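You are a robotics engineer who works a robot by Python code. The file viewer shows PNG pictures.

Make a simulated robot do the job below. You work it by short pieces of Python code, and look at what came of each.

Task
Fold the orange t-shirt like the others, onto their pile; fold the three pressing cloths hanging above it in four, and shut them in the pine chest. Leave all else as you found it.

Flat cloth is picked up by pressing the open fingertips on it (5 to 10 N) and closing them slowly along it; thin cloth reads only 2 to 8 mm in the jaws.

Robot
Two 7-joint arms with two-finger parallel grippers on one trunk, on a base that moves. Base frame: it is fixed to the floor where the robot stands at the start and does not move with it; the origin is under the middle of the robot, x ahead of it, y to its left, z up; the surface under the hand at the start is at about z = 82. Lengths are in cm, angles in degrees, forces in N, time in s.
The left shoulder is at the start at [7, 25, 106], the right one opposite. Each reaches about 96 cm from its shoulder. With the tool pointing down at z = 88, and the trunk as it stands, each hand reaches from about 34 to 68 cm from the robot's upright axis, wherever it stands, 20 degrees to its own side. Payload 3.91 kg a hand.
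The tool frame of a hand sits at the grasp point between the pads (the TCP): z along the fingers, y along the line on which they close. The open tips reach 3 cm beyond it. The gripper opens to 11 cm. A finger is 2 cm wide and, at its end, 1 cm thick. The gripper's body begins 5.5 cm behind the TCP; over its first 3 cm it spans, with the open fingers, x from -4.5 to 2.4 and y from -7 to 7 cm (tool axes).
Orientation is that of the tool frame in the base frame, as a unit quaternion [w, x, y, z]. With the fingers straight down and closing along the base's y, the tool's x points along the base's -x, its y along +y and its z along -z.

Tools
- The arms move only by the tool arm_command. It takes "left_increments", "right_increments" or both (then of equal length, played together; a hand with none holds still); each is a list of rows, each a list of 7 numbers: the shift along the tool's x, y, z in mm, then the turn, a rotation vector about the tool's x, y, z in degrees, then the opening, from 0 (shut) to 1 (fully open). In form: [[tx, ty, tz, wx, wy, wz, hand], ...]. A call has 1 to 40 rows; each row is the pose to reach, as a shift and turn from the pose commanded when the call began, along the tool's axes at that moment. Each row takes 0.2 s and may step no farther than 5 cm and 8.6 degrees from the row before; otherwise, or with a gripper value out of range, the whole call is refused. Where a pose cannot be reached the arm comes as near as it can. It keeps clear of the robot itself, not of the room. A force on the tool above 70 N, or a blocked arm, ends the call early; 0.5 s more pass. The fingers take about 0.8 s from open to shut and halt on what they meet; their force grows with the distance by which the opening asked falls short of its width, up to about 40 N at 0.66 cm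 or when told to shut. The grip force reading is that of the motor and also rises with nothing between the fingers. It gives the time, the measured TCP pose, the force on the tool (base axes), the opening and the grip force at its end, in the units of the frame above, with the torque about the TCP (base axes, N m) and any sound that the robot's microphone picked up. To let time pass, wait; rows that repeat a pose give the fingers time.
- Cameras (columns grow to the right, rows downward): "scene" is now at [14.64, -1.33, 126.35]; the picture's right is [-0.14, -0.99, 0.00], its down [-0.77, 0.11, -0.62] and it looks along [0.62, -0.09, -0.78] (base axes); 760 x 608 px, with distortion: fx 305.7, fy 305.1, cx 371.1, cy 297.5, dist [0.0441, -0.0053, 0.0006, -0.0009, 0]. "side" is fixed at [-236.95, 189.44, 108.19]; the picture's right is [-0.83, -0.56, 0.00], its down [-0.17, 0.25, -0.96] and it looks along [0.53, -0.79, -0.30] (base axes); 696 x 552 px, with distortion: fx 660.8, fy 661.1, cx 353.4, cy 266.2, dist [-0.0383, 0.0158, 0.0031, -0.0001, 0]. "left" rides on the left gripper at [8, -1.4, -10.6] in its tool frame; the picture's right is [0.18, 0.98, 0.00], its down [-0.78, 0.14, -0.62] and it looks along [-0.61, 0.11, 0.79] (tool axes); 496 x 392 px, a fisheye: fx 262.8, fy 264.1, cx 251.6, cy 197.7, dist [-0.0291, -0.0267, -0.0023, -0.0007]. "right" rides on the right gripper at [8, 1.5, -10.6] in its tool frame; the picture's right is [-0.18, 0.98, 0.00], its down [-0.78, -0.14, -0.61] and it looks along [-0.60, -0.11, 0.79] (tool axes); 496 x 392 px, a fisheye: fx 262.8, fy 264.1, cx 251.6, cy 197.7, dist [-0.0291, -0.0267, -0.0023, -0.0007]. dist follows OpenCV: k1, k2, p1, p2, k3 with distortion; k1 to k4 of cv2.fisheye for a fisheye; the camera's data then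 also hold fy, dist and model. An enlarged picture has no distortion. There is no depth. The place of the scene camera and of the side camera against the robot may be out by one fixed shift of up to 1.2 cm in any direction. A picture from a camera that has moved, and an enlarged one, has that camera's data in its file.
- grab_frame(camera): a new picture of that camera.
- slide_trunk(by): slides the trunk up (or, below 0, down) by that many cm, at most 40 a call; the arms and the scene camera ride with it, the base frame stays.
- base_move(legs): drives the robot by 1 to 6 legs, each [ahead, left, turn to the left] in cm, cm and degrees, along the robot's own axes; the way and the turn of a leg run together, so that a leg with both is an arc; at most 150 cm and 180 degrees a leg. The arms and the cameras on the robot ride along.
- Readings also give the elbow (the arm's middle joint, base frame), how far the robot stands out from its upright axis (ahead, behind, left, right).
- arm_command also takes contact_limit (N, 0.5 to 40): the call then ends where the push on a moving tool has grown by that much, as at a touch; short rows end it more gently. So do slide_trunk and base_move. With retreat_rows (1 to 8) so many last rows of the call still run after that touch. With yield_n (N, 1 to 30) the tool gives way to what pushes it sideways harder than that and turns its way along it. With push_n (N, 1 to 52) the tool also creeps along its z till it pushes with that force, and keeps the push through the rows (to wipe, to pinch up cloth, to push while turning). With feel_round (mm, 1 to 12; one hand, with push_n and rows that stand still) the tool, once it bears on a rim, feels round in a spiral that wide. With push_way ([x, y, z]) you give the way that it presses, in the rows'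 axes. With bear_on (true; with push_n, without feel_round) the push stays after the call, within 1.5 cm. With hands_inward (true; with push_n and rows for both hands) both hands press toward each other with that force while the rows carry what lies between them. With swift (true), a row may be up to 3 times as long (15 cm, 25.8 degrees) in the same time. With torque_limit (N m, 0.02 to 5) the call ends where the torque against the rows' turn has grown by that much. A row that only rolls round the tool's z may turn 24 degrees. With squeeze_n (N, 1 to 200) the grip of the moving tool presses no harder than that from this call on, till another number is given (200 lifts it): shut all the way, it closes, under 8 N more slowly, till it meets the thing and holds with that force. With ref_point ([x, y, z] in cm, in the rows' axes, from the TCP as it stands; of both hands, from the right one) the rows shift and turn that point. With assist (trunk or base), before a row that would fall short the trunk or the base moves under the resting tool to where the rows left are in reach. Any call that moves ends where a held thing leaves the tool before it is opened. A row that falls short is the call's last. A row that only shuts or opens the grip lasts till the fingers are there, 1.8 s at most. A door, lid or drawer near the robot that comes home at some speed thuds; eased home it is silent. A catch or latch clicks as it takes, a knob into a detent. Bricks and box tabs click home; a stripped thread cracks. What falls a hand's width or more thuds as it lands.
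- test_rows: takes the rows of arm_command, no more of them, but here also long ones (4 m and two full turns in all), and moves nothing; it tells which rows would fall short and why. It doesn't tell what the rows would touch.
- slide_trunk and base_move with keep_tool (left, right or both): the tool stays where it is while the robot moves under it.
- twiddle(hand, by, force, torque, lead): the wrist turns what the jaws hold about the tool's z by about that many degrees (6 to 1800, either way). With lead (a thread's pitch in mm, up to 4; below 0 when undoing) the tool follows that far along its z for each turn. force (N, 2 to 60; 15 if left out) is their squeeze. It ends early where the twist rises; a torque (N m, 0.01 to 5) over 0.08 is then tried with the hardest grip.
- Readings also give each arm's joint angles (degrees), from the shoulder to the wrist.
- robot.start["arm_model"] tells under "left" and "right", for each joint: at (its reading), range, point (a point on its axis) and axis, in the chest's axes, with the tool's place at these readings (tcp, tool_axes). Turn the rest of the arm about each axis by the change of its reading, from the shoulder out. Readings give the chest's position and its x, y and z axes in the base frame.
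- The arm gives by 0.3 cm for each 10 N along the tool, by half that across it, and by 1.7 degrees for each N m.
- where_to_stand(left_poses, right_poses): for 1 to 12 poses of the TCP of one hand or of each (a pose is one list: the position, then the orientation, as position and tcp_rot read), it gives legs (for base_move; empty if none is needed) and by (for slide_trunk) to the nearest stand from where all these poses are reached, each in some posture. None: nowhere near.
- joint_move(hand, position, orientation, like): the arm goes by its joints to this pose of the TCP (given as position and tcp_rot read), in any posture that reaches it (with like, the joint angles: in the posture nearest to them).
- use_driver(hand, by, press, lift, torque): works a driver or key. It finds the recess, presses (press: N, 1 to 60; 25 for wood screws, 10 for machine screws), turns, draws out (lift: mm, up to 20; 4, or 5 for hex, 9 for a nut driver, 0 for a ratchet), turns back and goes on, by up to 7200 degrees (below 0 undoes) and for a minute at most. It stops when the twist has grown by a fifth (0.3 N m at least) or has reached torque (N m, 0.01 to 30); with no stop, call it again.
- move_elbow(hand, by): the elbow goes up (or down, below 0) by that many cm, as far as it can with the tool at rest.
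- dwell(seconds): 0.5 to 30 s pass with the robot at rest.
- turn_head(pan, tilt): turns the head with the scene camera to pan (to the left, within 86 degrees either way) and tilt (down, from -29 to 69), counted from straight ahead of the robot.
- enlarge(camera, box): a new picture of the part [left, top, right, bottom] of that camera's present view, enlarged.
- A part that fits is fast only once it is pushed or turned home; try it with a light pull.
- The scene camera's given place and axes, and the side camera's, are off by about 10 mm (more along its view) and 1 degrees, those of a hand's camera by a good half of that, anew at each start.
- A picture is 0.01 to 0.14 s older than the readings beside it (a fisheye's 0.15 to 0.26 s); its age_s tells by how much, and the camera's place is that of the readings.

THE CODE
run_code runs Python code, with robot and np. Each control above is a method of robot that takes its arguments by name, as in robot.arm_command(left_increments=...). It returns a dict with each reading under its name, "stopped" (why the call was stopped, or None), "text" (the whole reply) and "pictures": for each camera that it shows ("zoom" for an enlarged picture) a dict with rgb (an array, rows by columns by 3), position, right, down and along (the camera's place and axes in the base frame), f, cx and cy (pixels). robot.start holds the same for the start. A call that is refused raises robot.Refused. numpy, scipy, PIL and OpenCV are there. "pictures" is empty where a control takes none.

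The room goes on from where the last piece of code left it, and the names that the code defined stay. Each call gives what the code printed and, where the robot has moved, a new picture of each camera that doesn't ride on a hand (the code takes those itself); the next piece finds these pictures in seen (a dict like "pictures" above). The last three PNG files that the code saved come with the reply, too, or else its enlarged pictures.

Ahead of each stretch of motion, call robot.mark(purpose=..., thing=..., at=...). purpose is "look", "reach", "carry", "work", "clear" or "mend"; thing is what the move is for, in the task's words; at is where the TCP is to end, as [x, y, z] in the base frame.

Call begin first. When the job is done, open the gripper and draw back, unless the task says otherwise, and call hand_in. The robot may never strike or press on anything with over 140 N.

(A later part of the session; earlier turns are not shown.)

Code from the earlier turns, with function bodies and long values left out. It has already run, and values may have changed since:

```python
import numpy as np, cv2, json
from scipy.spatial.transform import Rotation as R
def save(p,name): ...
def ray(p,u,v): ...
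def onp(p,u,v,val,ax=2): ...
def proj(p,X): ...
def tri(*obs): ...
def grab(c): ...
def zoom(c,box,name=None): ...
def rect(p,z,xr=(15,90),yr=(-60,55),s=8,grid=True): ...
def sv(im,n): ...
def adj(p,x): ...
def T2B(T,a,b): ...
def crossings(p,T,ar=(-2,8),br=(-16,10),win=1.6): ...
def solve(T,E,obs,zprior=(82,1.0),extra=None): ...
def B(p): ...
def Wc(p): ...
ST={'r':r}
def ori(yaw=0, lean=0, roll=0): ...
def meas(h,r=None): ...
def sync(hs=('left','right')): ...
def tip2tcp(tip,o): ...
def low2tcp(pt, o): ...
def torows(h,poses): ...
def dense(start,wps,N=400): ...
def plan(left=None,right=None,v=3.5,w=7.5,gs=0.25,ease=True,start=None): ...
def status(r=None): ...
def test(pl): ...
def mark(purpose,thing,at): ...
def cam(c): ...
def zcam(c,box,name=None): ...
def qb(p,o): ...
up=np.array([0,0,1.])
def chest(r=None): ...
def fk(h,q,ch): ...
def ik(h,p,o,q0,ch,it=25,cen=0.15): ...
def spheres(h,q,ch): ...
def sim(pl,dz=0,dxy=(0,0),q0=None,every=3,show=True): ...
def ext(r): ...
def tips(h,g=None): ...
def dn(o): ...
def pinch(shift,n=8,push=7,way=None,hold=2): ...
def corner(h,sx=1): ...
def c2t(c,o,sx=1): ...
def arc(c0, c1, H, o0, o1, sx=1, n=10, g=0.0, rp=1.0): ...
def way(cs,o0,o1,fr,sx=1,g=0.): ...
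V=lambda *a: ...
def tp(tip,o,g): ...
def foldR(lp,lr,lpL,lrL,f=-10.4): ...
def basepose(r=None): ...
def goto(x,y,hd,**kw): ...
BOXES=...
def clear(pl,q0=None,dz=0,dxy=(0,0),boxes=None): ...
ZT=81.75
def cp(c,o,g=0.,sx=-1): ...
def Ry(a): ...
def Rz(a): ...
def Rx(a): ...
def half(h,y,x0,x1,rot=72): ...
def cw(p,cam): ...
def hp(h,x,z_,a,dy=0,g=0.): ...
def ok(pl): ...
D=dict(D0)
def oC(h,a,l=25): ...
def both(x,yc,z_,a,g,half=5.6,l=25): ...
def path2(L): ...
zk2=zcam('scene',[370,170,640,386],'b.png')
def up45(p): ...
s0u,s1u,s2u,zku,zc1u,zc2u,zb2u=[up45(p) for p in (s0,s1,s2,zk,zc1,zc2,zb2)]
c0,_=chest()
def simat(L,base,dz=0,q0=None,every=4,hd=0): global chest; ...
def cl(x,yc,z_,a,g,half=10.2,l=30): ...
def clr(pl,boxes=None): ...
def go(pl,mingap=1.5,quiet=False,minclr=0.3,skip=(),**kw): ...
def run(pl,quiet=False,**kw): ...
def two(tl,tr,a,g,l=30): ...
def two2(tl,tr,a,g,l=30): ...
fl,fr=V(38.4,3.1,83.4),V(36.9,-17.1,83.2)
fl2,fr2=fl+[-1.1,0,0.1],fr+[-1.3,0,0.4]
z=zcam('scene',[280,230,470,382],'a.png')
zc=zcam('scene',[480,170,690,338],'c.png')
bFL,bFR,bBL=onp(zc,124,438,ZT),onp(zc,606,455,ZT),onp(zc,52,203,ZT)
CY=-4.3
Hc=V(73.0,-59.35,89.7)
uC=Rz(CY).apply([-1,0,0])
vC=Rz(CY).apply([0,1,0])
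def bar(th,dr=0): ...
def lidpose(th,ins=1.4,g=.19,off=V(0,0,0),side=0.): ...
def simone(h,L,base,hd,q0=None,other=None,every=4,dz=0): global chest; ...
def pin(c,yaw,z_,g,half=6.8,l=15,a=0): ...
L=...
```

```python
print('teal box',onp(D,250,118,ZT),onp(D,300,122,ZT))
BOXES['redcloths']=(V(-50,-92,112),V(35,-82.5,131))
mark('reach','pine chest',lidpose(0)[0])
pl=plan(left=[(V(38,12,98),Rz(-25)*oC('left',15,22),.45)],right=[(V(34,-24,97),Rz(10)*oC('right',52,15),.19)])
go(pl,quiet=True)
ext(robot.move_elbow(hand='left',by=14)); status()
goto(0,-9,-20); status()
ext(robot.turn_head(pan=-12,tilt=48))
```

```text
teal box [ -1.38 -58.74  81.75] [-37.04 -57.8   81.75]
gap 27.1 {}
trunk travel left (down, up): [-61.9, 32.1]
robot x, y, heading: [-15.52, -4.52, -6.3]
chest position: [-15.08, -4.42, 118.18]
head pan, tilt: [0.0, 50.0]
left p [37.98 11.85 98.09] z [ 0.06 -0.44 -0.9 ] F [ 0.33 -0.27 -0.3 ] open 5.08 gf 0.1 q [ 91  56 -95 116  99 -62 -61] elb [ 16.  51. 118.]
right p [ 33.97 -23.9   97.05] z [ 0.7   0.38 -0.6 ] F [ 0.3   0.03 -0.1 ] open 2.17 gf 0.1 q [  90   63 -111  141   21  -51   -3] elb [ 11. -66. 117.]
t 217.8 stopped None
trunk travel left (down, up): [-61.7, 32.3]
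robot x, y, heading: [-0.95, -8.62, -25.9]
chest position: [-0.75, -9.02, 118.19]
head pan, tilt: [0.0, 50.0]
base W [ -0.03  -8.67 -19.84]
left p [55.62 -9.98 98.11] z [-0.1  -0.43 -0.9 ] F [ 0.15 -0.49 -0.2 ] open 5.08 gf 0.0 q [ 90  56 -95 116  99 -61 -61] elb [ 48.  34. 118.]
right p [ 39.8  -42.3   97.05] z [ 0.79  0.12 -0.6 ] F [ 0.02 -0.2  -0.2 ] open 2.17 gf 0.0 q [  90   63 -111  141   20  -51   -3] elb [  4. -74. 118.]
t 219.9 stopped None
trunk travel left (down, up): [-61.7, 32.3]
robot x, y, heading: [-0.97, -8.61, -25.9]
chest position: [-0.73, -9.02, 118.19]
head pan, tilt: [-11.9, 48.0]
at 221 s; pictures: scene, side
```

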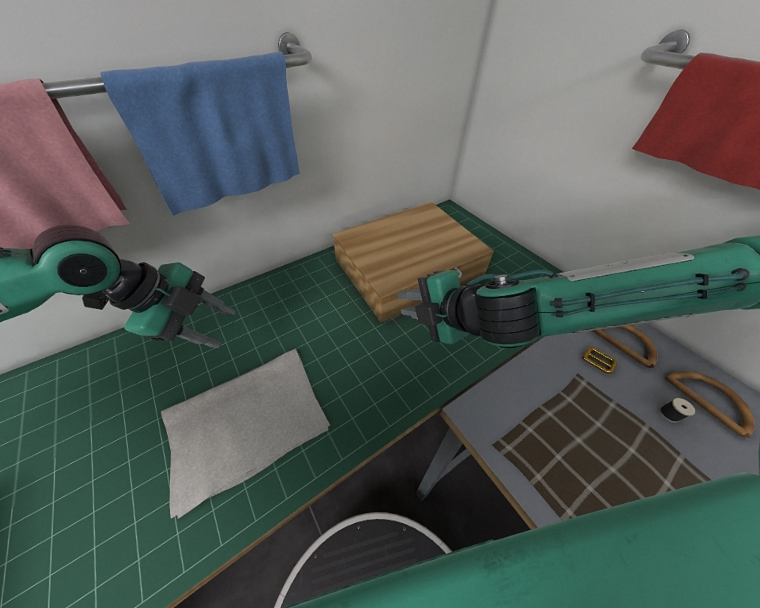

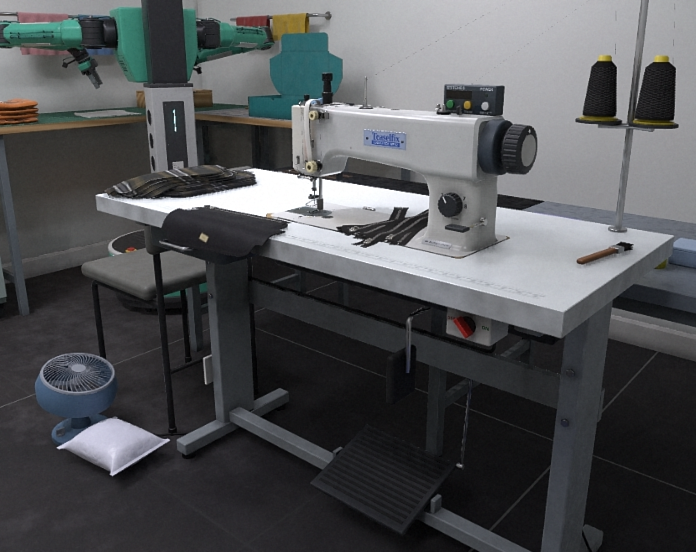

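```python
s6=cam('scene')
zs_=zoom('side',[200,0,360,127],'a.png')
zr=cam('right'); save(zr,'r.png')
print('red BL',tri((s6,634,149),(s2u,672,122)),'red TL',tri((s6,696,56),(s2u,735,20)),'rail corner',tri((s6,648,56),(s2u,680,35)))
# correct the side camera with the red cloth's top left corner and the elbow
print(proj(D,[Wc(ST['r']['right_elbow'])]),proj(D,[tri((s6,696,56),(s2u,735,20))[0]]),proj(D,[tri((s6,634,149),(s2u,672,122))[0]]))
```

```text
red BL (array([ 34.61, -84.18, 115.9 ]), [0.05, 0.05]) red TL (array([ 33.73, -82.19, 128.79]), [0.01, 0.01]) rail corner (array([ 40.67, -85.92, 127.3 ]), [0.17, 0.17])
[[262.83  43.51]] [[235.76  22.98]] [[238.65  48.08]]
at 221 s; pictures: a.png, r.png
```

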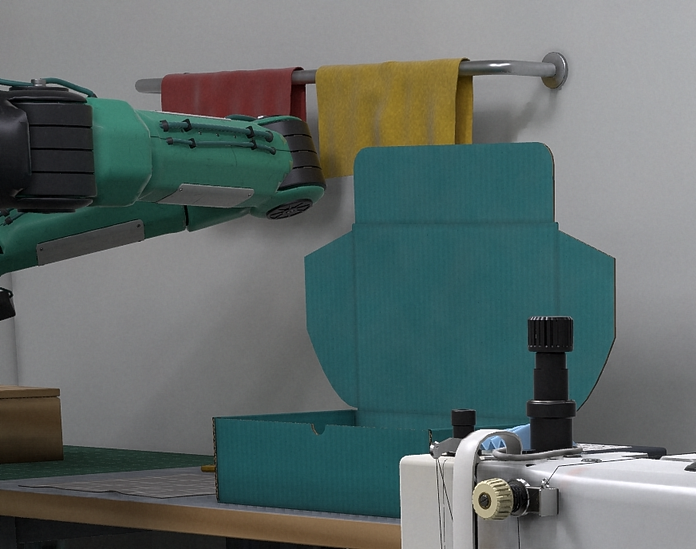

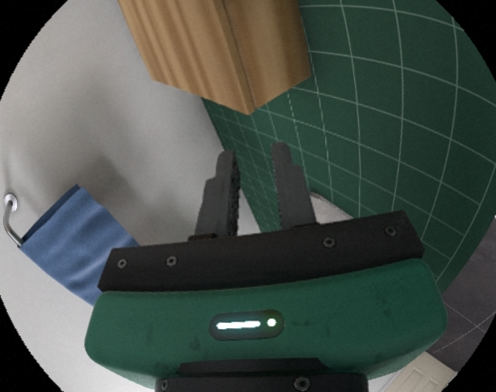

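```python
print('teal front-left',onp(D,250,122,ZT),'front-right',onp(D,292,125.5,ZT),'lid flap on y=-72',onp(D,270,65,-72,1),onp(D,282,39,-72,1))
BOXES['teal']=(V(-60,-80,80),V(-5,-45,92)); BOXES['teallid']=(V(-60,-82,80),V(-4,-66,117))
mark('reach','pine chest',lidpose(0)[0])
ext(robot.move_elbow(hand='right',by=-14)); status()
pl=plan(right=[lidpose(0,ins=-7),lidpose(0,ins=-2.2)],v=3)
go(pl)
zr=cam('right'); zr2=zcam('right',[130,30,370,270],'r.png')
z=zcam('scene',[380,200,540,328],'a.png')
```

```text
teal front-left [-18.85 -43.38  81.75] front-right [-46.73 -43.    81.75] lid flap on y=-72 [ -2.89 -72.   107.05] [-11.98 -72.   119.25]
trunk travel left (down, up): [-61.7, 32.3]
robot x, y, heading: [-0.96, -8.61, -25.9]
chest position: [-0.75, -9.03, 118.18]
head pan, tilt: [-11.9, 48.0]
left p [55.66 -9.99 98.08] z [-0.1  -0.43 -0.9 ] F [ 0.06 -0.6  -0.2 ] open 5.08 gf 0.0 q [ 90  56 -95 116  99 -61 -61] elb [ 48.  34. 118.]
right p [ 39.86 -42.32  97.08] z [ 0.79  0.12 -0.6 ] F [ 0.12 -0.19 -0.2 ] open 2.17 gf 0.1 q [ 43  61 -58 140  29 -60 -28] elb [  0. -72. 104.]
t 222.9 stopped None
gap 32.9 {('right', 'chest'): (3.2, 8, 20), ('right', 'redcloths'): (2.1, 4, 5), ('right', 'teallid'): (-7.0, 2, 4)}
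Traceback (most recent call last):
  File "code77", line 7, in <module>
    go(pl)
    ~~^^^^
  File "code66", line 16, in go
    if v[0]<minclr and k[1] not in skip and not (v[4]>=19 and k[1] in('table',)): raise Exception(f'near {k} {v}')
                                                                                  ^^^^^^^^^^^^^^^^^^^^^^^^^^^^^^^^
Exception: near ('right', 'teallid') (-7.0, 'row', 2, 'sph', 4)
at 223 s; pictures: scene, side
```

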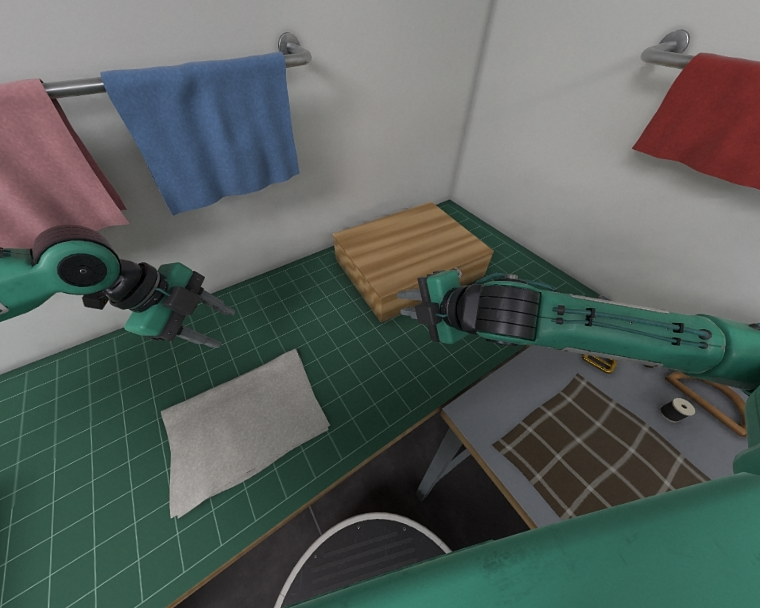

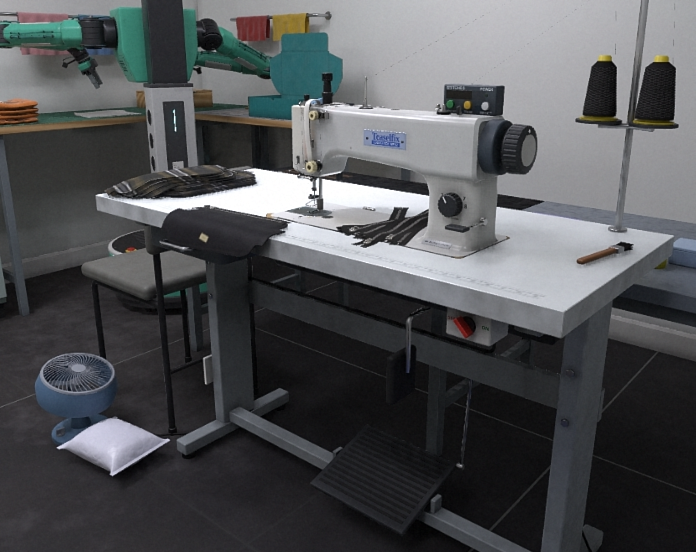

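```python
mark('look','teal box',meas('right')[0])
ext(robot.turn_head(pan=-86,tilt=30))
s7=cam('scene'); zs_=zoom('side',[200,0,360,127],'a.png')
```

```text
trunk travel left (down, up): [-61.7, 32.3]
robot x, y, heading: [-0.96, -8.61, -25.9]
chest position: [-0.75, -9.02, 118.19]
head pan, tilt: [-85.9, 30.1]
at 225 s; pictures: scene, side, a.png
```

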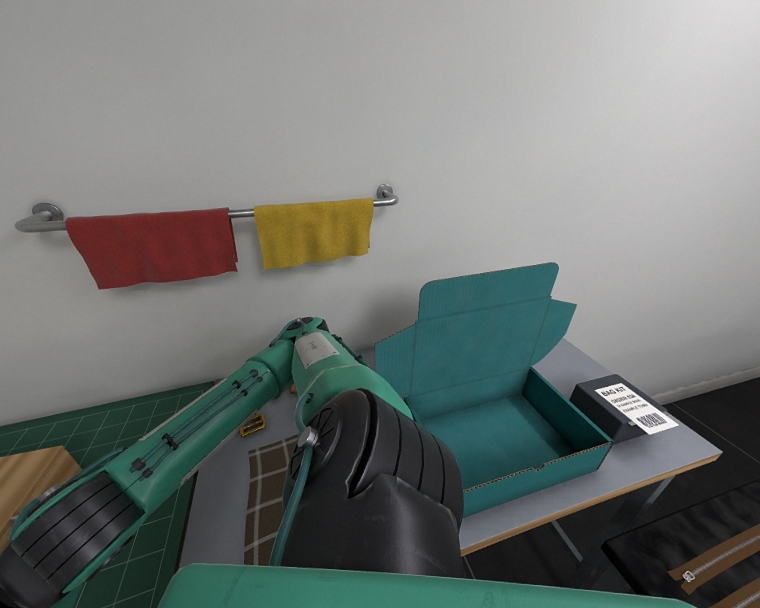

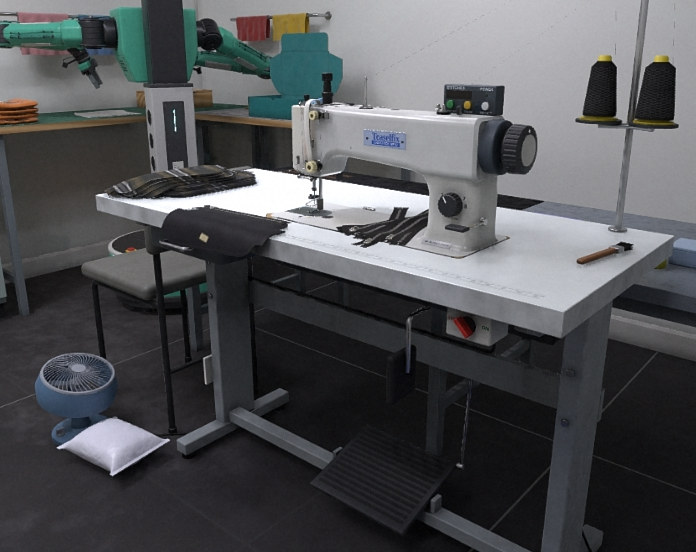

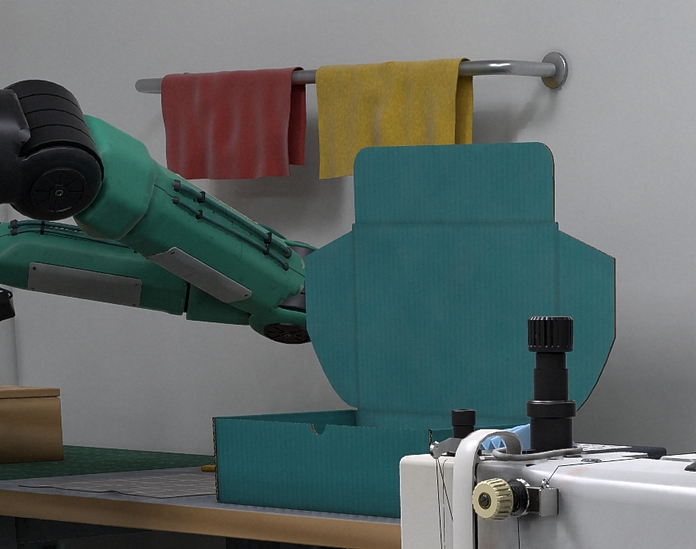

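```python
def sp(u,v): return (200+u*160/696+0.0, v*160/696+6.5)
for nm,a,b in [('wing tip',(375,343),(305,257)),('flap corner',(418,319),(354,224)),('top',(425,283),(360,150)),('far wing',(577,305),(616,259)),('yellow BL',(263,269),(319,178))]:
    print(nm,tri((s7,*a),(D,*sp(*b))))
print('box front right',onp(s7,598,467,ZT),'back right',onp(s7,522,394,ZT))
```

```text
wing tip (array([-11.56, -64.05, 106.88]), [0.08, 0.08])
flap corner (array([-19.88, -63.84, 110.51]), [0.27, 0.27])
top (array([-20.78, -64.02, 118.06]), [0.1, 0.1])
far wing (array([-57.77, -63.53, 106.82]), [0.14, 0.14])
yellow BL (array([  6.78, -83.82, 115.87]), [0.1, 0.1])
box front right [-51.81 -43.69  81.75] back right [-50.53 -63.33  81.75]
at 225 s; pictures: none, as the robot has not moved
```

```python
BOXES['teal']=(V(-53,-65,80),V(-18,-43,91)); BOXES['teallid']=(V(-58,-66,88),V(-11,-62.5,108)); BOXES['tealtop']=(V(-52,-66,88),V(-19,-62.5,119))
BOXES['redcloths']=(V(-20,-92,114.5),V(41,-82.3,131))
def lidpose(th,ins=1.4,g=.19,off=V(0,0,0),side=0.,l=None,a0=None):
    a=np.interp(th,[0,40,96],[a0 or A0,48,40]); o=Rz(CY)*oC('right',a,np.interp(th,[0,60],[LL if l is None else l,0]))
    return tp(bar(th)+off+ins*(Rz(CY)*Ry(-a)).apply([0,0,-1])+side*(Rz(CY)*Ry(-a)).apply([1,0,0]),o,g)
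def elbows(pl,h='right'):
    q=np.array(ST['r'][h+'_joint angles']); ch=chest(); out=[]
    for i,(p,o,g) in enumerate(pl[h]):
        q,e,a,pts=ik(h,p,o,q,ch,it=12); out.append(pts[3])
    return np.array(out)
for A0,LL in [(62,0),(62,20),(50,0),(50,20),(45,25)]:
    pl=plan(right=[lidpose(0,ins=-4),lidpose(0)]+[lidpose(t) for t in range(8,97,8)],v=3)
    e=elbows(pl); print(A0,LL,e.min(0),clr(pl))
```

```text
62 0 [ -9.7  -73.91 104.34] {('right', 'chest'): (0.4, 'row', 7, 'sph', 20), ('right', 'redcloths'): (2.4, 'row', 13, 'sph', 5), ('right', 'teallid'): (-2.9, 'row', 6, 'sph', 4), ('right', 'tealtop'): (3.6, 'row', 5, 'sph', 4), ('right', 'table'): (5.3, 'row', 7, 'sph', 16), ('right', 'side'): (7.9, 'row', 6, 'sph', 16), ('right', 'wall'): (1.7, 'row', 25, 'sph', 20)}
62 20 [-10.8  -74.33 104.61] {('right', 'chest'): (0.1, 'row', 8, 'sph', 20), ('right', 'redcloths'): (1.3, 'row', 13, 'sph', 5), ('right', 'teallid'): (-1.6, 'row', 3, 'sph', 4), ('right', 'tealtop'): (2.7, 'row', 5, 'sph', 4), ('right', 'table'): (5.4, 'row', 7, 'sph', 16), ('right', 'side'): (7.7, 'row', 6, 'sph', 16), ('right', 'wall'): (1.7, 'row', 25, 'sph', 20)}
50 0 [ -7.37 -73.8  104.4 ] {('right', 'chest'): (-0.2, 'row', 7, 'sph', 20), ('right', 'redcloths'): (2.6, 'row', 5, 'sph', 5), ('right', 'teallid'): (-1.1, 'row', 5, 'sph', 4), ('right', 'tealtop'): (5.6, 'row', 5, 'sph', 4), ('right', 'table'): (7.1, 'row', 7, 'sph', 20), ('right', 'wall'): (1.7, 'row', 24, 'sph', 20)}
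50 20 [ -9.3  -74.19 104.66] {('right', 'chest'): (0.2, 'row', 8, 'sph', 20), ('right', 'redcloths'): (1.6, 'row', 5, 'sph', 5), ('right', 'teallid'): (-0.8, 'row', 3, 'sph', 4), ('right', 'tealtop'): (4.0, 'row', 5, 'sph', 4), ('right', 'table'): (7.1, 'row', 7, 'sph', 20), ('right', 'wall'): (1.7, 'row', 25, 'sph', 20)}
45 25 [ -8.49 -74.26 104.74] {('right', 'chest'): (-0.0, 'row', 8, 'sph', 20), ('right', 'redcloths'): (1.5, 'row', 5, 'sph', 5), ('right', 'teallid'): (-0.4, 'row', 3, 'sph', 4), ('right', 'tealtop'): (4.7, 'row', 5, 'sph', 4), ('right', 'table'): (7.4, 'row', 7, 'sph', 20), ('right', 'wall'): (1.7, 'row', 25, 'sph', 20)}
at 225 s; pictures: none, as the robot has not moved
```

```python
def swivel(h,q,ztarget):
    ch=chest(); P,Rm,pts,axs=fk(h,q,ch); o=R.from_matrix(Rm); q=np.array(q,float); tr=[]
    for k in range(400):
        _,_,pts,axs=fk(h,q,ch); J=np.concatenate([np.cross(axs,P-pts),20*axs],1).T; n=np.linalg.svd(J)[2][-1]
        dz=(fk(h,q+n,ch)[2][3]-pts[3])[2]; e=ztarget-pts[3][2]; tr.append(pts[3])
        if abs(e)<0.3: break
        q=ik(h,P,o,q+n*np.sign(dz*e)*1.0,ch,it=2)[0]
    return q,np.array(tr)
A0,LL=58,0
for zt in (126,132,137):
    qh,tr=swivel('right',ST['r']['right_joint angles'],zt); print(qh,tr[-1],tr.min(0))
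    pl=plan(right=[lidpose(0,ins=-4),lidpose(0)]+[lidpose(t) for t in range(8,97,8)],v=3)
    sim(pl,q0={'right':qh},every=6); clear(pl,q0={'right':qh})
```

```text
[ 112.23   55.79 -136.48  140.5    11.91  -46.58   15.89] [  7.91 -72.78 125.86] [  0.2  -74.31 103.77]
0 err 0.0 gap 32.7 tab 13.0 xhi 62 [ 90  56 -95 116  99 -61 -61] [  90   65 -112  140   20  -49   -4]
6 err 0.0 gap 43.9 tab 7.0 xhi 62 [ 90  56 -95 116  99 -61 -61] [ 71  75 -99 127   8 -38 -11]
12 err 0.0 gap 41.8 tab 19.4 xhi 62 [ 90  56 -95 116  99 -61 -61] [ 88  69 -90 122  52 -52 -40]
18 err 0.0 gap 41.8 tab 19.4 xhi 62 [ 90  56 -95 116  99 -61 -61] [ 98  49 -83  94  73 -64 -57]
24 err 0.0 gap 43.9 tab 19.4 xhi 77 [ 90  56 -95 116  99 -61 -61] [ 99  25 -80  52  80 -66 -77]
{'err': 0.0, 'gap': 32.7, 'table': 6.3, 'xmax': 77.0}
{('right', 'chest'): (-0.2, 'row', 7, 'sph', 20), ('right', 'redcloths'): (0.5, 'row', 2, 'sph', 5), ('right', 'teallid'): (2.4, 'row', 5, 'sph', 4), ('right', 'tealtop'): (5.9, 'row', 5, 'sph', 4), ('right', 'table'): (6.3, 'row', 7, 'sph', 16), ('right', 'wall'): (1.7, 'row', 24, 'sph', 20)}
[ 119.87   50.04 -146.    140.5     6.38  -45.33   26.72] [ 10.06 -71.05 130.05] [  0.2  -74.31 103.77]
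0 err 0.0 gap 32.7 tab 13.0 xhi 62 [ 90  56 -95 116  99 -61 -61] [  93   64 -115  140   20  -48   -2]
6 err 0.0 gap 43.9 tab 7.0 xhi 62 [ 90  56 -95 116  99 -61 -61] [  72   75 -100  127    8  -38  -11]
12 err 0.0 gap 41.8 tab 19.4 xhi 62 [ 90  56 -95 116  99 -61 -61] [ 89  69 -90 122  52 -51 -39]
18 err 0.0 gap 41.8 tab 19.4 xhi 62 [ 90  56 -95 116  99 -61 -61] [ 98  49 -83  94  73 -64 -57]
24 err 0.0 gap 43.9 tab 19.4 xhi 77 [ 90  56 -95 116  99 -61 -61] [ 99  25 -81  52  80 -66 -77]
{'err': 0.0, 'gap': 32.7, 'table': 6.3, 'xmax': 77.0}
{('right', 'chest'): (-0.2, 'row', 7, 'sph', 20), ('right', 'redcloths'): (0.5, 'row', 2, 'sph', 5), ('right', 'teallid'): (2.5, 'row', 5, 'sph', 4), ('right', 'tealtop'): (6.0, 'row', 5, 'sph', 4), ('right', 'table'): (6.3, 'row', 7, 'sph', 16), ('right', 'wall'): (1.7, 'row', 24, 'sph', 20)}
[ 119.87   50.04 -146.    140.5     6.38  -45.33   26.72] [ 10.06 -71.05 130.05] [  0.2  -74.31 103.77]
0 err 0.0 gap 32.7 tab 13.0 xhi 62 [ 90  56 -95 116  99 -61 -61] [  93   64 -115  140   20  -48   -2]
6 err 0.0 gap 43.9 tab 7.0 xhi 62 [ 90  56 -95 116  99 -61 -61] [  72   75 -100  127    8  -38  -11]
12 err 0.0 gap 41.8 tab 19.4 xhi 62 [ 90  56 -95 116  99 -61 -61] [ 89  69 -90 122  52 -51 -39]
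18 err 0.0 gap 41.8 tab 19.4 xhi 62 [ 90  56 -95 116  99 -61 -61] [ 98  49 -83  94  73 -64 -57]
24 err 0.0 gap 43.9 tab 19.4 xhi 77 [ 90  56 -95 116  99 -61 -61] [ 99  25 -81  52  80 -66 -77]
{'err': 0.0, 'gap': 32.7, 'table': 6.3, 'xmax': 77.0}
{('right', 'chest'): (-0.2, 'row', 7, 'sph', 20), ('right', 'redcloths'): (0.5, 'row', 2, 'sph', 5), ('right', 'teallid'): (2.5, 'row', 5, 'sph', 4), ('right', 'tealtop'): (6.0, 'row', 5, 'sph', 4), ('right', 'table'): (6.3, 'row', 7, 'sph', 16), ('right', 'wall'): (1.7, 'row', 24, 'sph', 20)}
at 225 s; pictures: none, as the robot has not moved
```

```python
def lidpose(th,ins=1.2,g=.19,off=V(0,0,0),side=0.,l=-28):
    a=np.interp(th,[0,40,96],[55,48,40]); o=Rz(CY)*oC('right',a,l)
    return tp(bar(th)+off+ins*(Rz(CY)*Ry(-a)).apply([0,0,-1])+side*(Rz(CY)*Ry(-a)).apply([1,0,0]),o,g)
pl=plan(right=[lidpose(0,ins=-4),lidpose(0)]+[lidpose(t) for t in range(8,97,8)],v=3)
e=elbows(pl); print(e.min(0),clr(pl)); test(pl)
ext(robot.turn_head(pan=-15,tilt=45))
mark('reach','pine chest',lidpose(0)[0])
go(plan(right=[lidpose(0,ins=-5.5),lidpose(0,ins=-2.0)],v=3),minclr=1.5)
zr=cam('right'); zr2=zcam('right',[130,30,370,270],'r.png')
z=zcam('scene',[360,210,520,338],'a.png')
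```

```text
[ -2.33 -72.58 100.57] {('right', 'chest'): (-0.0, 'row', 8, 'sph', 20), ('right', 'redcloths'): (5.0, 'row', 15, 'sph', 5), ('right', 'teallid'): (1.7, 'row', 3, 'sph', 4), ('right', 'table'): (6.2, 'row', 7, 'sph', 16), ('right', 'rail'): (1.9, 'row', 25, 'sph', 14), ('right', 'wall'): (0.9, 'row', 25, 'sph', 17)}
26 every row is in reach
trunk travel left (down, up): [-61.7, 32.3]
robot x, y, heading: [-0.96, -8.61, -25.9]
chest position: [-0.74, -9.02, 118.19]
head pan, tilt: [-15.1, 45.0]
gap 32.7 {('right', 'chest'): (2.7, 8, 20), ('right', 'teallid'): (1.1, 3, 4)}
Traceback (most recent call last):
  File "code82", line 9, in <module>
    go(plan(right=[lidpose(0,ins=-5.5),lidpose(0,ins=-2.0)],v=3),minclr=1.5)
    ~~^^^^^^^^^^^^^^^^^^^^^^^^^^^^^^^^^^^^^^^^^^^^^^^^^^^^^^^^^^^^^^^^^^^^^^
  File "code66", line 16, in go
    if v[0]<minclr and k[1] not in skip and not (v[4]>=19 and k[1] in('table',)): raise Exception(f'near {k} {v}')
                                                                                  ^^^^^^^^^^^^^^^^^^^^^^^^^^^^^^^^
Exception: near ('right', 'teallid') (1.1, 'row', 3, 'sph', 4)
at 227 s; pictures: scene, side
```

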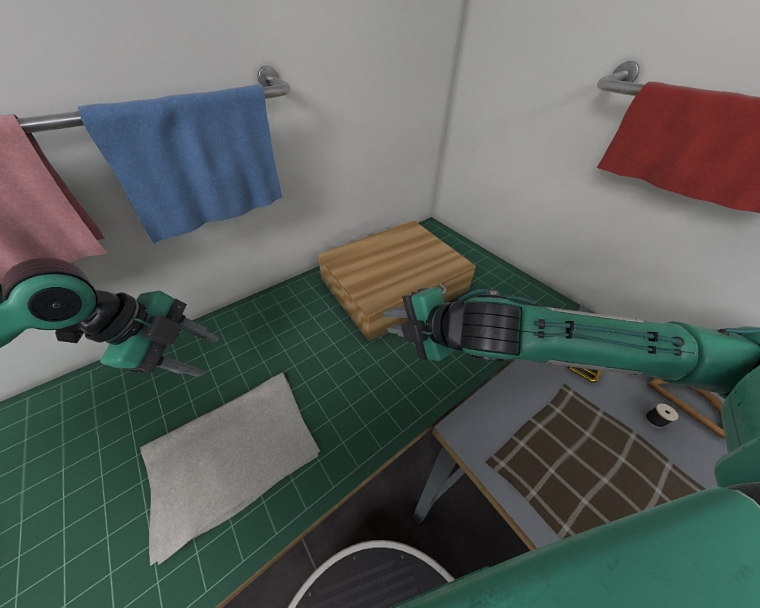

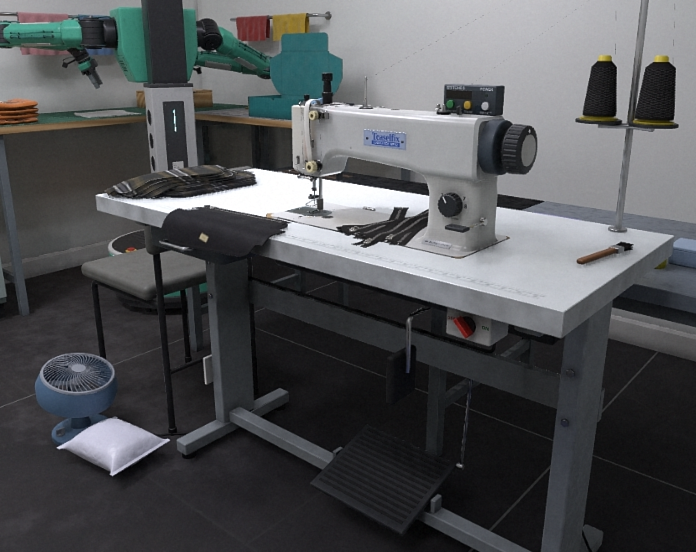

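```python
BOXES['rail']=(V(70,-47,126),V(80,52,129.5))
def lidpose(th,ins=1.2,g=.19,off=V(0,0,0),side=0.):
    a=np.interp(th,[0,40,96],[55,48,40]); o=Rz(CY)*oC('right',a,np.interp(th,[0,30,90],[-30,-28,0]))
    return tp(bar(th)+off+ins*(Rz(CY)*Ry(-a)).apply([0,0,-1])+side*(Rz(CY)*Ry(-a)).apply([1,0,0]),o,g)
w0=lidpose(0,ins=-4)
pl=plan(right=[(w0[0]+V(2.5,5,3.5),w0[1],.19),lidpose(0,ins=-2.0)],v=3)
go(pl,minclr=1.5)
zr=cam('right'); zr2=zcam('right',[130,30,370,270],'r.png')
z=zcam('scene',[360,210,520,338],'a.png')
```

```text
gap 32.3 {('right', 'chest'): (2.7, 9, 20)}
left p [55.67 -9.99 98.07] z [-0.1  -0.43 -0.9 ] F [ 0.05 -0.5   0.  ] open 5.08 gf 0.0 q [ 90  56 -95 116  99 -61 -61] elb [ 48.  34. 118.]
right p [ 40.99 -55.32  92.55] z [ 0.67 -0.55 -0.5 ] F [-0.52  0.15 -0.9 ] open 2.17 gf 0.0 q [ 42  58 -65 131   0 -88 -23] elb [  2. -71. 102.]
t 229.6 stopped None
at 230 s; pictures: scene, side, r.png, a.png
```

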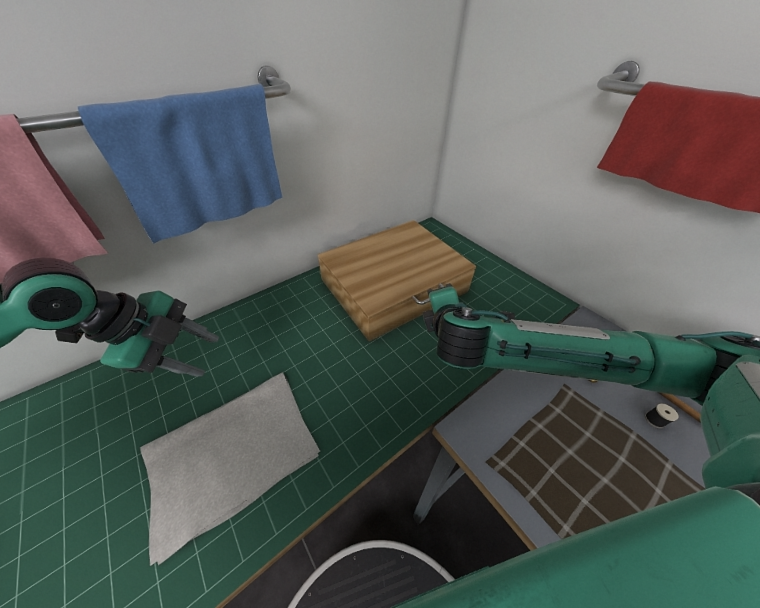

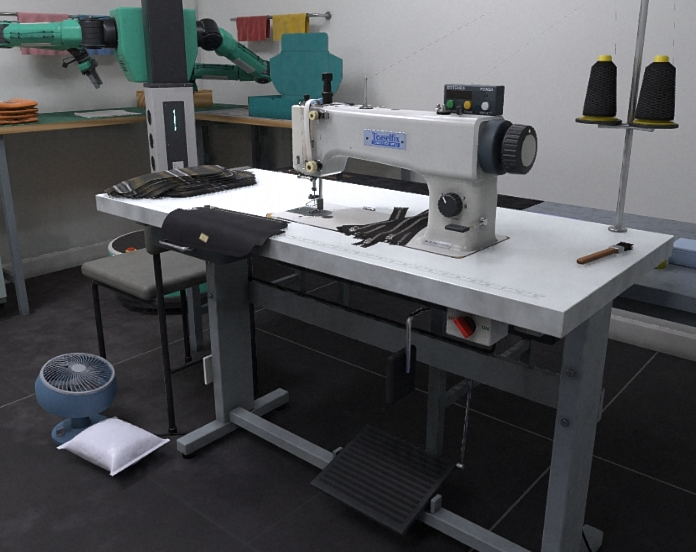

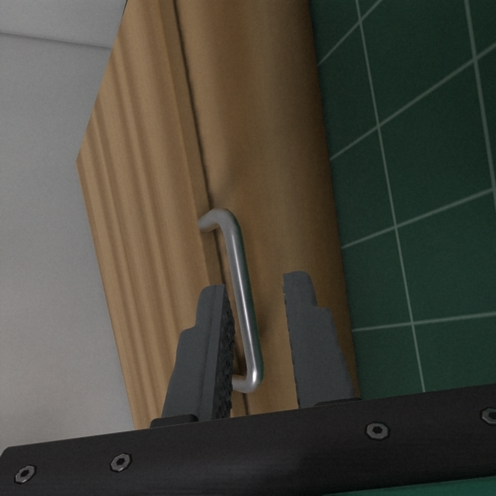

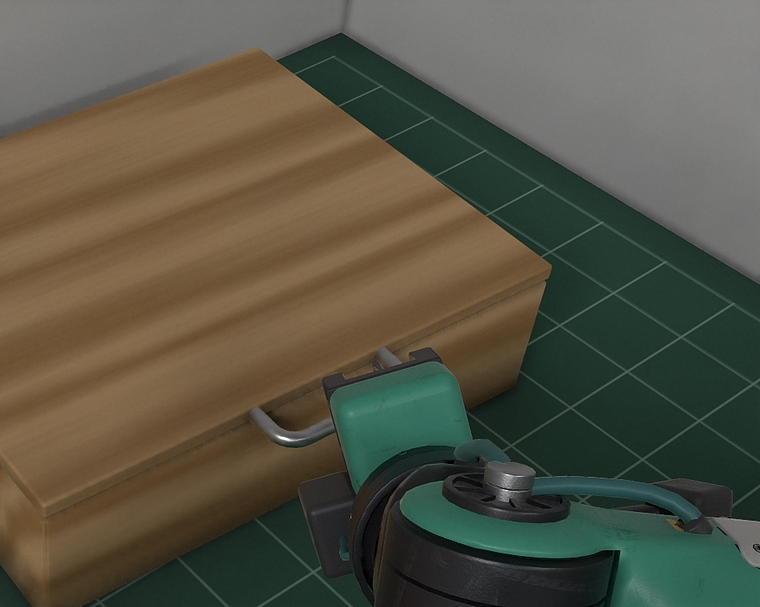

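```python
print(proj(zr2,[bar(0)-3*vC,bar(0),bar(0)+3*vC,bar(0)-4.05*vC-2.5*uC,bar(0)+4.05*vC-2.5*uC]))
print(proj(z,[bar(0)+3*vC,bar(0)-4.05*vC-2.5*uC,bar(0)+4.05*vC-2.5*uC]))
print('right leg root',tri((zr2,203,224),(z,383,353)),'left root',onp(z,256,414,89.9),'bar',onp(zr2,232,232,89.9),onp(zr2,255,368,89.9))
print('chest bottom edge',onp(zr2,320,100,ZT),onp(zr2,350,320,ZT), bFL+(bFR-bFL)*0.5)
```

```text
[[244.44 230.28]
 [255.4  298.04]
 [265.85 362.69]
 [216.39 220.02]
 [243.68 379.75]]
[[301.35 436.36]
 [379.28 352.95]
 [252.31 413.37]]
right leg root (array([ 46.24, -61.  ,  90.83]), [0.17, 0.17]) left root [ 47.34 -53.49  89.9 ] bar [ 45.58 -60.47  89.9 ] [ 46.03 -53.99  89.9 ]
chest bottom edge [ 46.87 -67.91  81.75] [ 47.7  -55.16  81.75] [ 47.12 -57.4   81.75]
at 230 s; pictures: none, as the robot has not moved
```

```python
OFFL=V(0.5,0,0.15)
go(plan(right=[lidpose(0,ins=1.2,off=OFFL)],v=1.2,ease=False),skip=('chest',),quiet=True,contact_limit=6)
print(ST['r']['stopped'])
a1=zcam('right',[130,30,370,270])
if not ST['r']['stopped']:
    mark('work','pine chest',lidpose(96,off=OFFL)[0])
    go(plan(right=[lidpose(t,ins=1.3,off=OFFL,side=0.6) for t in (2,9,18,27,36,45)],v=2.0),skip=('chest',))
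zr2=zcam('right',[130,30,370,270]); sv(np.concatenate([a1['rgb'],zr2['rgb']],1),'r.png')
z=zcam('scene',[300,150,540,342],'a.png')
```

```text
gap 35.7 {('right', 'chest'): (-0.7, 2, 20)}
stopped in row 3 (right hand): the force on the tool changed by as much as was asked; the commanded pose now lies on the row's line, as far along as the tool got
stopped in row 3 (right hand): the force on the tool changed by as much as was asked; the commanded pose now lies on the row's line, as far along as the tool got
at 232 s; pictures: scene, side, r.png, a.png
```

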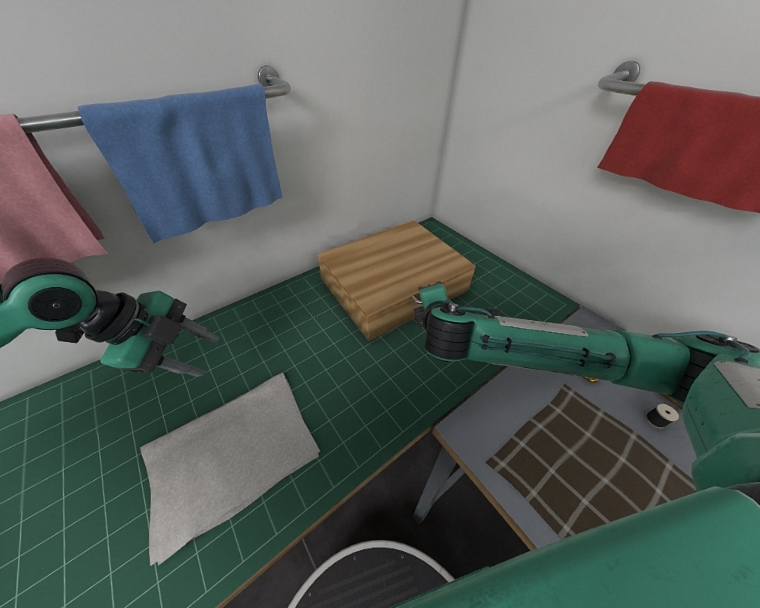

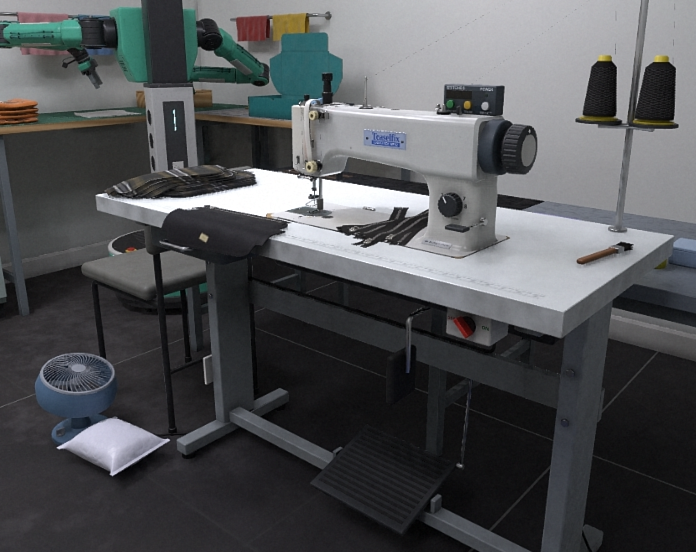

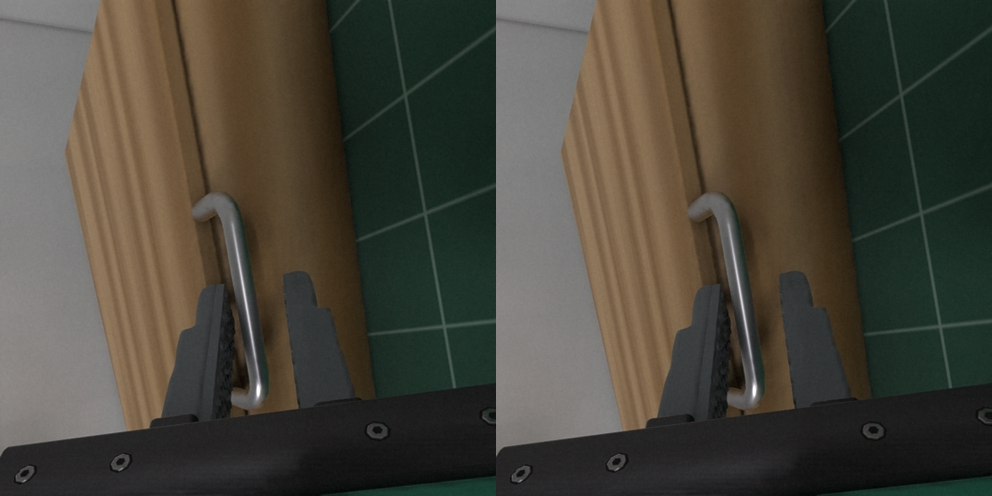

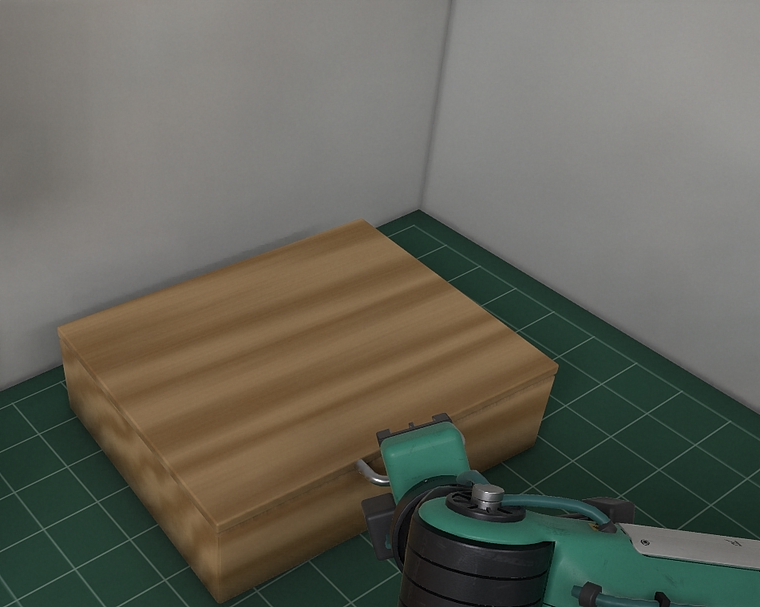

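```python
status(); p,o=meas('right'); tip=p+o.apply([0,0,3]); ax=(Rz(CY)*Ry(-55))
print('tip',tip,'ins',(tip-bar(0)-OFFL)@ax.apply([0,0,-1]),'side',(tip-bar(0)-OFFL)@ax.apply([1,0,0]))
print(proj(zr2,[bar(0)+OFFL-3*vC,bar(0)+OFFL,bar(0)+OFFL+3*vC]))
zr3=zcam('right',[195,140,295,240],'r.png')
print(onp(z,216,525,90.45),onp(z,558,366,90.45),onp(z,58,328,90.45))
```

```text
left p [55.69 -9.99 98.06] z [-0.1  -0.43 -0.9 ] F [ 0.02 -0.2  -0.1 ] open 5.08 gf 0.1 q [ 90  56 -95 116  99 -61 -61] elb [ 48.  34. 118.]
right p [ 43.67 -55.59  91.1 ] z [ 0.67 -0.55 -0.5 ] F [-0.51  0.05 -1.  ] open 2.17 gf 0.2 q [ 42  54 -66 126  -1 -86 -24] elb [  3. -70. 100.]
t 231.7 stopped stopped in row 3 (right hand): the force on the tool changed by as much as was asked; the commanded pose now lies on the row's line, as far along as the tool got
tip [ 45.68 -57.24  89.6 ] ins 0.6684766547357205 side -0.07534604665696794
[[236.31 222.22]
 [249.4  301.57]
 [261.81 376.78]]
[ 48.58 -41.28  90.45] [ 45.96 -73.11  90.45] [ 74.23 -43.38  90.45]
at 232 s; pictures: r.png
```

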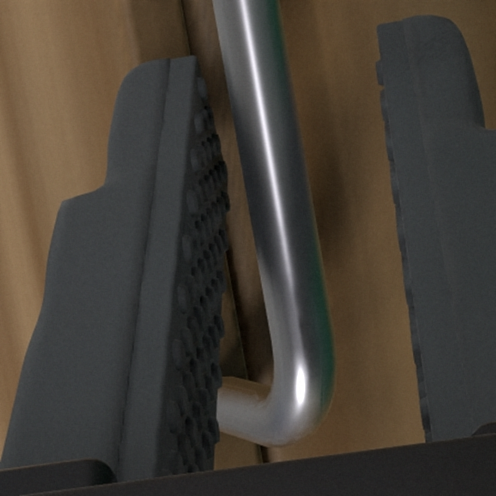

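```python
mark('work','pine chest',lidpose(96,off=OFFL)[0])
W_=[lidpose(0,ins=0.7,g=.27,off=OFFL,side=1.0),lidpose(3,ins=1.25,g=.27,off=OFFL,side=1.1)]+[lidpose(t,ins=1.4,g=.27,off=OFFL,side=1.1) for t in (9,18,27,36,45)]
go(plan(right=W_,v=1.8),skip=('chest',))
zr2=zcam('right',[130,30,370,270],'r.png')
z=zcam('scene',[290,130,540,330],'a.png')
```

```text
gap 34.9 {('right', 'chest'): (-0.5, 0, 20)}
left p [55.67 -9.99 98.07] z [-0.1  -0.43 -0.9 ] F [ 0.14 -0.39 -0.2 ] open 5.08 gf 0.1 q [ 90  56 -95 116  99 -61 -61] elb [ 48.  34. 118.]
right p [ 53.41 -56.62 111.79] z [ 0.65 -0.41 -0.64] F [-1.31  0.06 -2.2 ] open 2.99 gf 0.2 q [ 67  45 -52 114  35 -95 -48] elb [ 15. -70. 108.]
t 235.0 stopped None
at 235 s; pictures: scene, side, r.png, a.png
```

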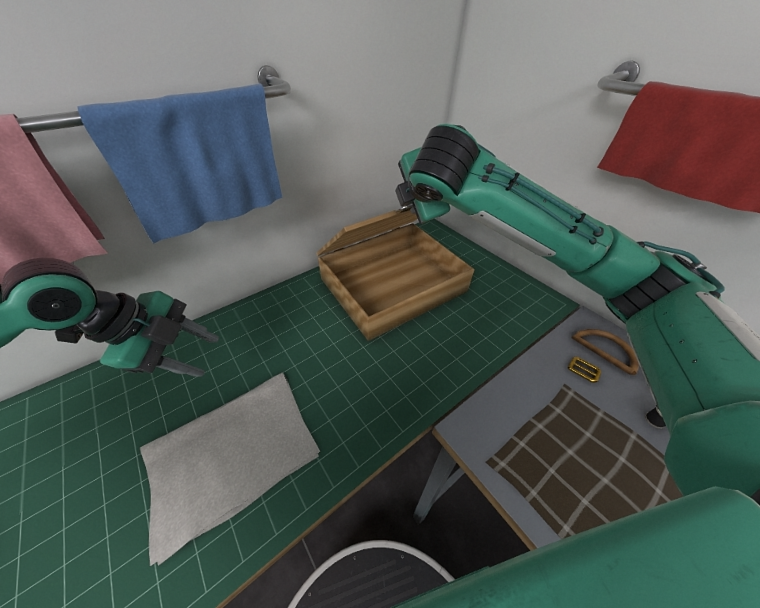

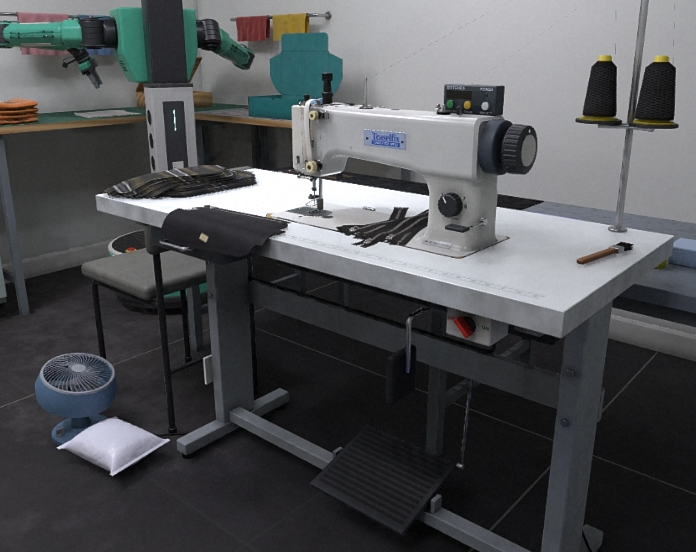

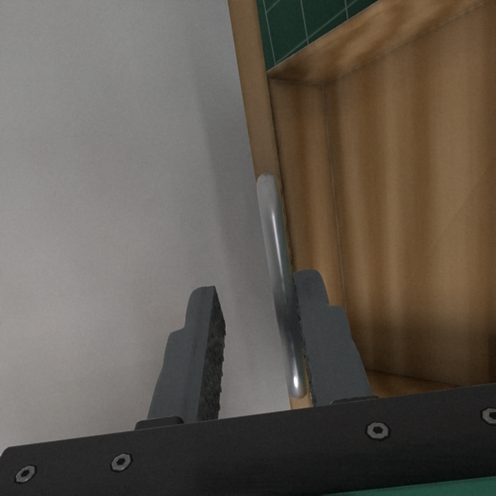

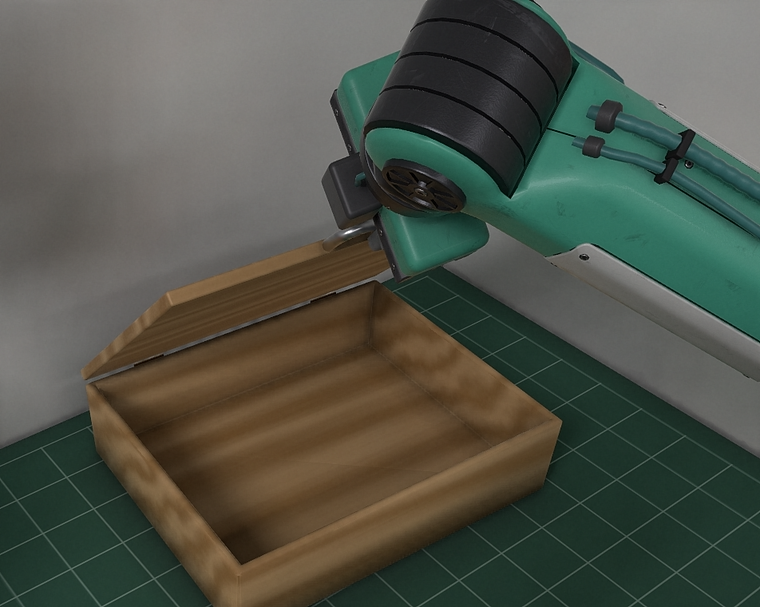

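```python
def onv(p,u,v,vv):
    o,d=ray(p,u,v); t=(vv-(o-Hc)@vC)/(d@vC); X=o+t*d-Hc; return np.array([X@uC,X[2]])
vL=(V(48.4,-41.3,90.45)-Hc)@vC; print(vL)
a=onv(z,168,292,vL); print('top corner',a,np.hypot(*a),np.degrees(np.arctan2(a[1],a[0])))
print('rear corner',onv(z,81,374,vL),'wall top rear',onv(z,88,385,vL),'wall top front',onv(z,240,570,vL))
print('bar bend',onv(z,345,234,3.6))
p,o=meas('right'); tip=p+o.apply([0,0,3]); X=tip-OFFL-Hc; print('tip',X@uC,X[2],np.hypot(X@uC,X[2]))
print(proj(zr2,[bar(45)+OFFL+k*vC for k in (-4.4,0,4.4)]))
print('inner corners',onp(z,243,565,89.55),onp(z,552,421,89.55),onp(z,376,285,89.55),onp(z,93,386,89.55),'floor',onp(z,369,342,82.6))
```

```text
16.154714980200684
top corner [17.99 18.91] 26.10101820883732 46.420721664335474
rear corner [-0.56  0.59] wall top rear [0.78 0.26] wall top front [26.08  0.53]
bar bend [19.21 19.65]
tip 18.186775931540758 20.03256994144435 27.056656800922948
[[259.57 170.53]
 [279.11 299.81]
 [295.59 408.85]]
inner corners [ 48.94 -42.07  89.55] [ 46.44 -72.24  89.55] [ 70.85 -74.34  89.55] [ 73.54 -43.68  89.55] floor [ 71.   -74.35  82.6 ]
at 235 s; pictures: none, as the robot has not moved
```

```python
W_=[lidpose(t,ins=1.4,g=g,off=OFFL,side=s) for t,g,s in ((54,.25,1.0),(63,.22,.85),(72,.19,.65),(81,.18,.6),(88,.18,.4),(94,.18,0))]
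go(plan(right=W_,v=1.8),skip=('chest',),minclr=0)
zr2=zcam('right',[130,30,370,270],'r.png')
z=zcam('scene',[280,60,560,340],'a.png')
```

```text
gap 37.8 {('right', 'wall'): (2.2, 15, 20)}
left p [55.66 -9.92 98.09] z [-0.1  -0.43 -0.9 ] F [ 0.14 -0.39 -0.3 ] open 5.08 gf 0.0 q [ 90  56 -95 116  99 -61 -61] elb [ 48.  34. 118.]
right p [ 74.61 -59.27 119.6 ] z [ 0.64 -0.05 -0.76] F [ 0.04 -0.4   3.9 ] open 1.97 gf 0.1 q [ 86  20 -47  56  53 -80 -82] elb [ 29. -60. 117.]
t 238.5 stopped None
at 239 s; pictures: scene, side, r.png, a.png
```

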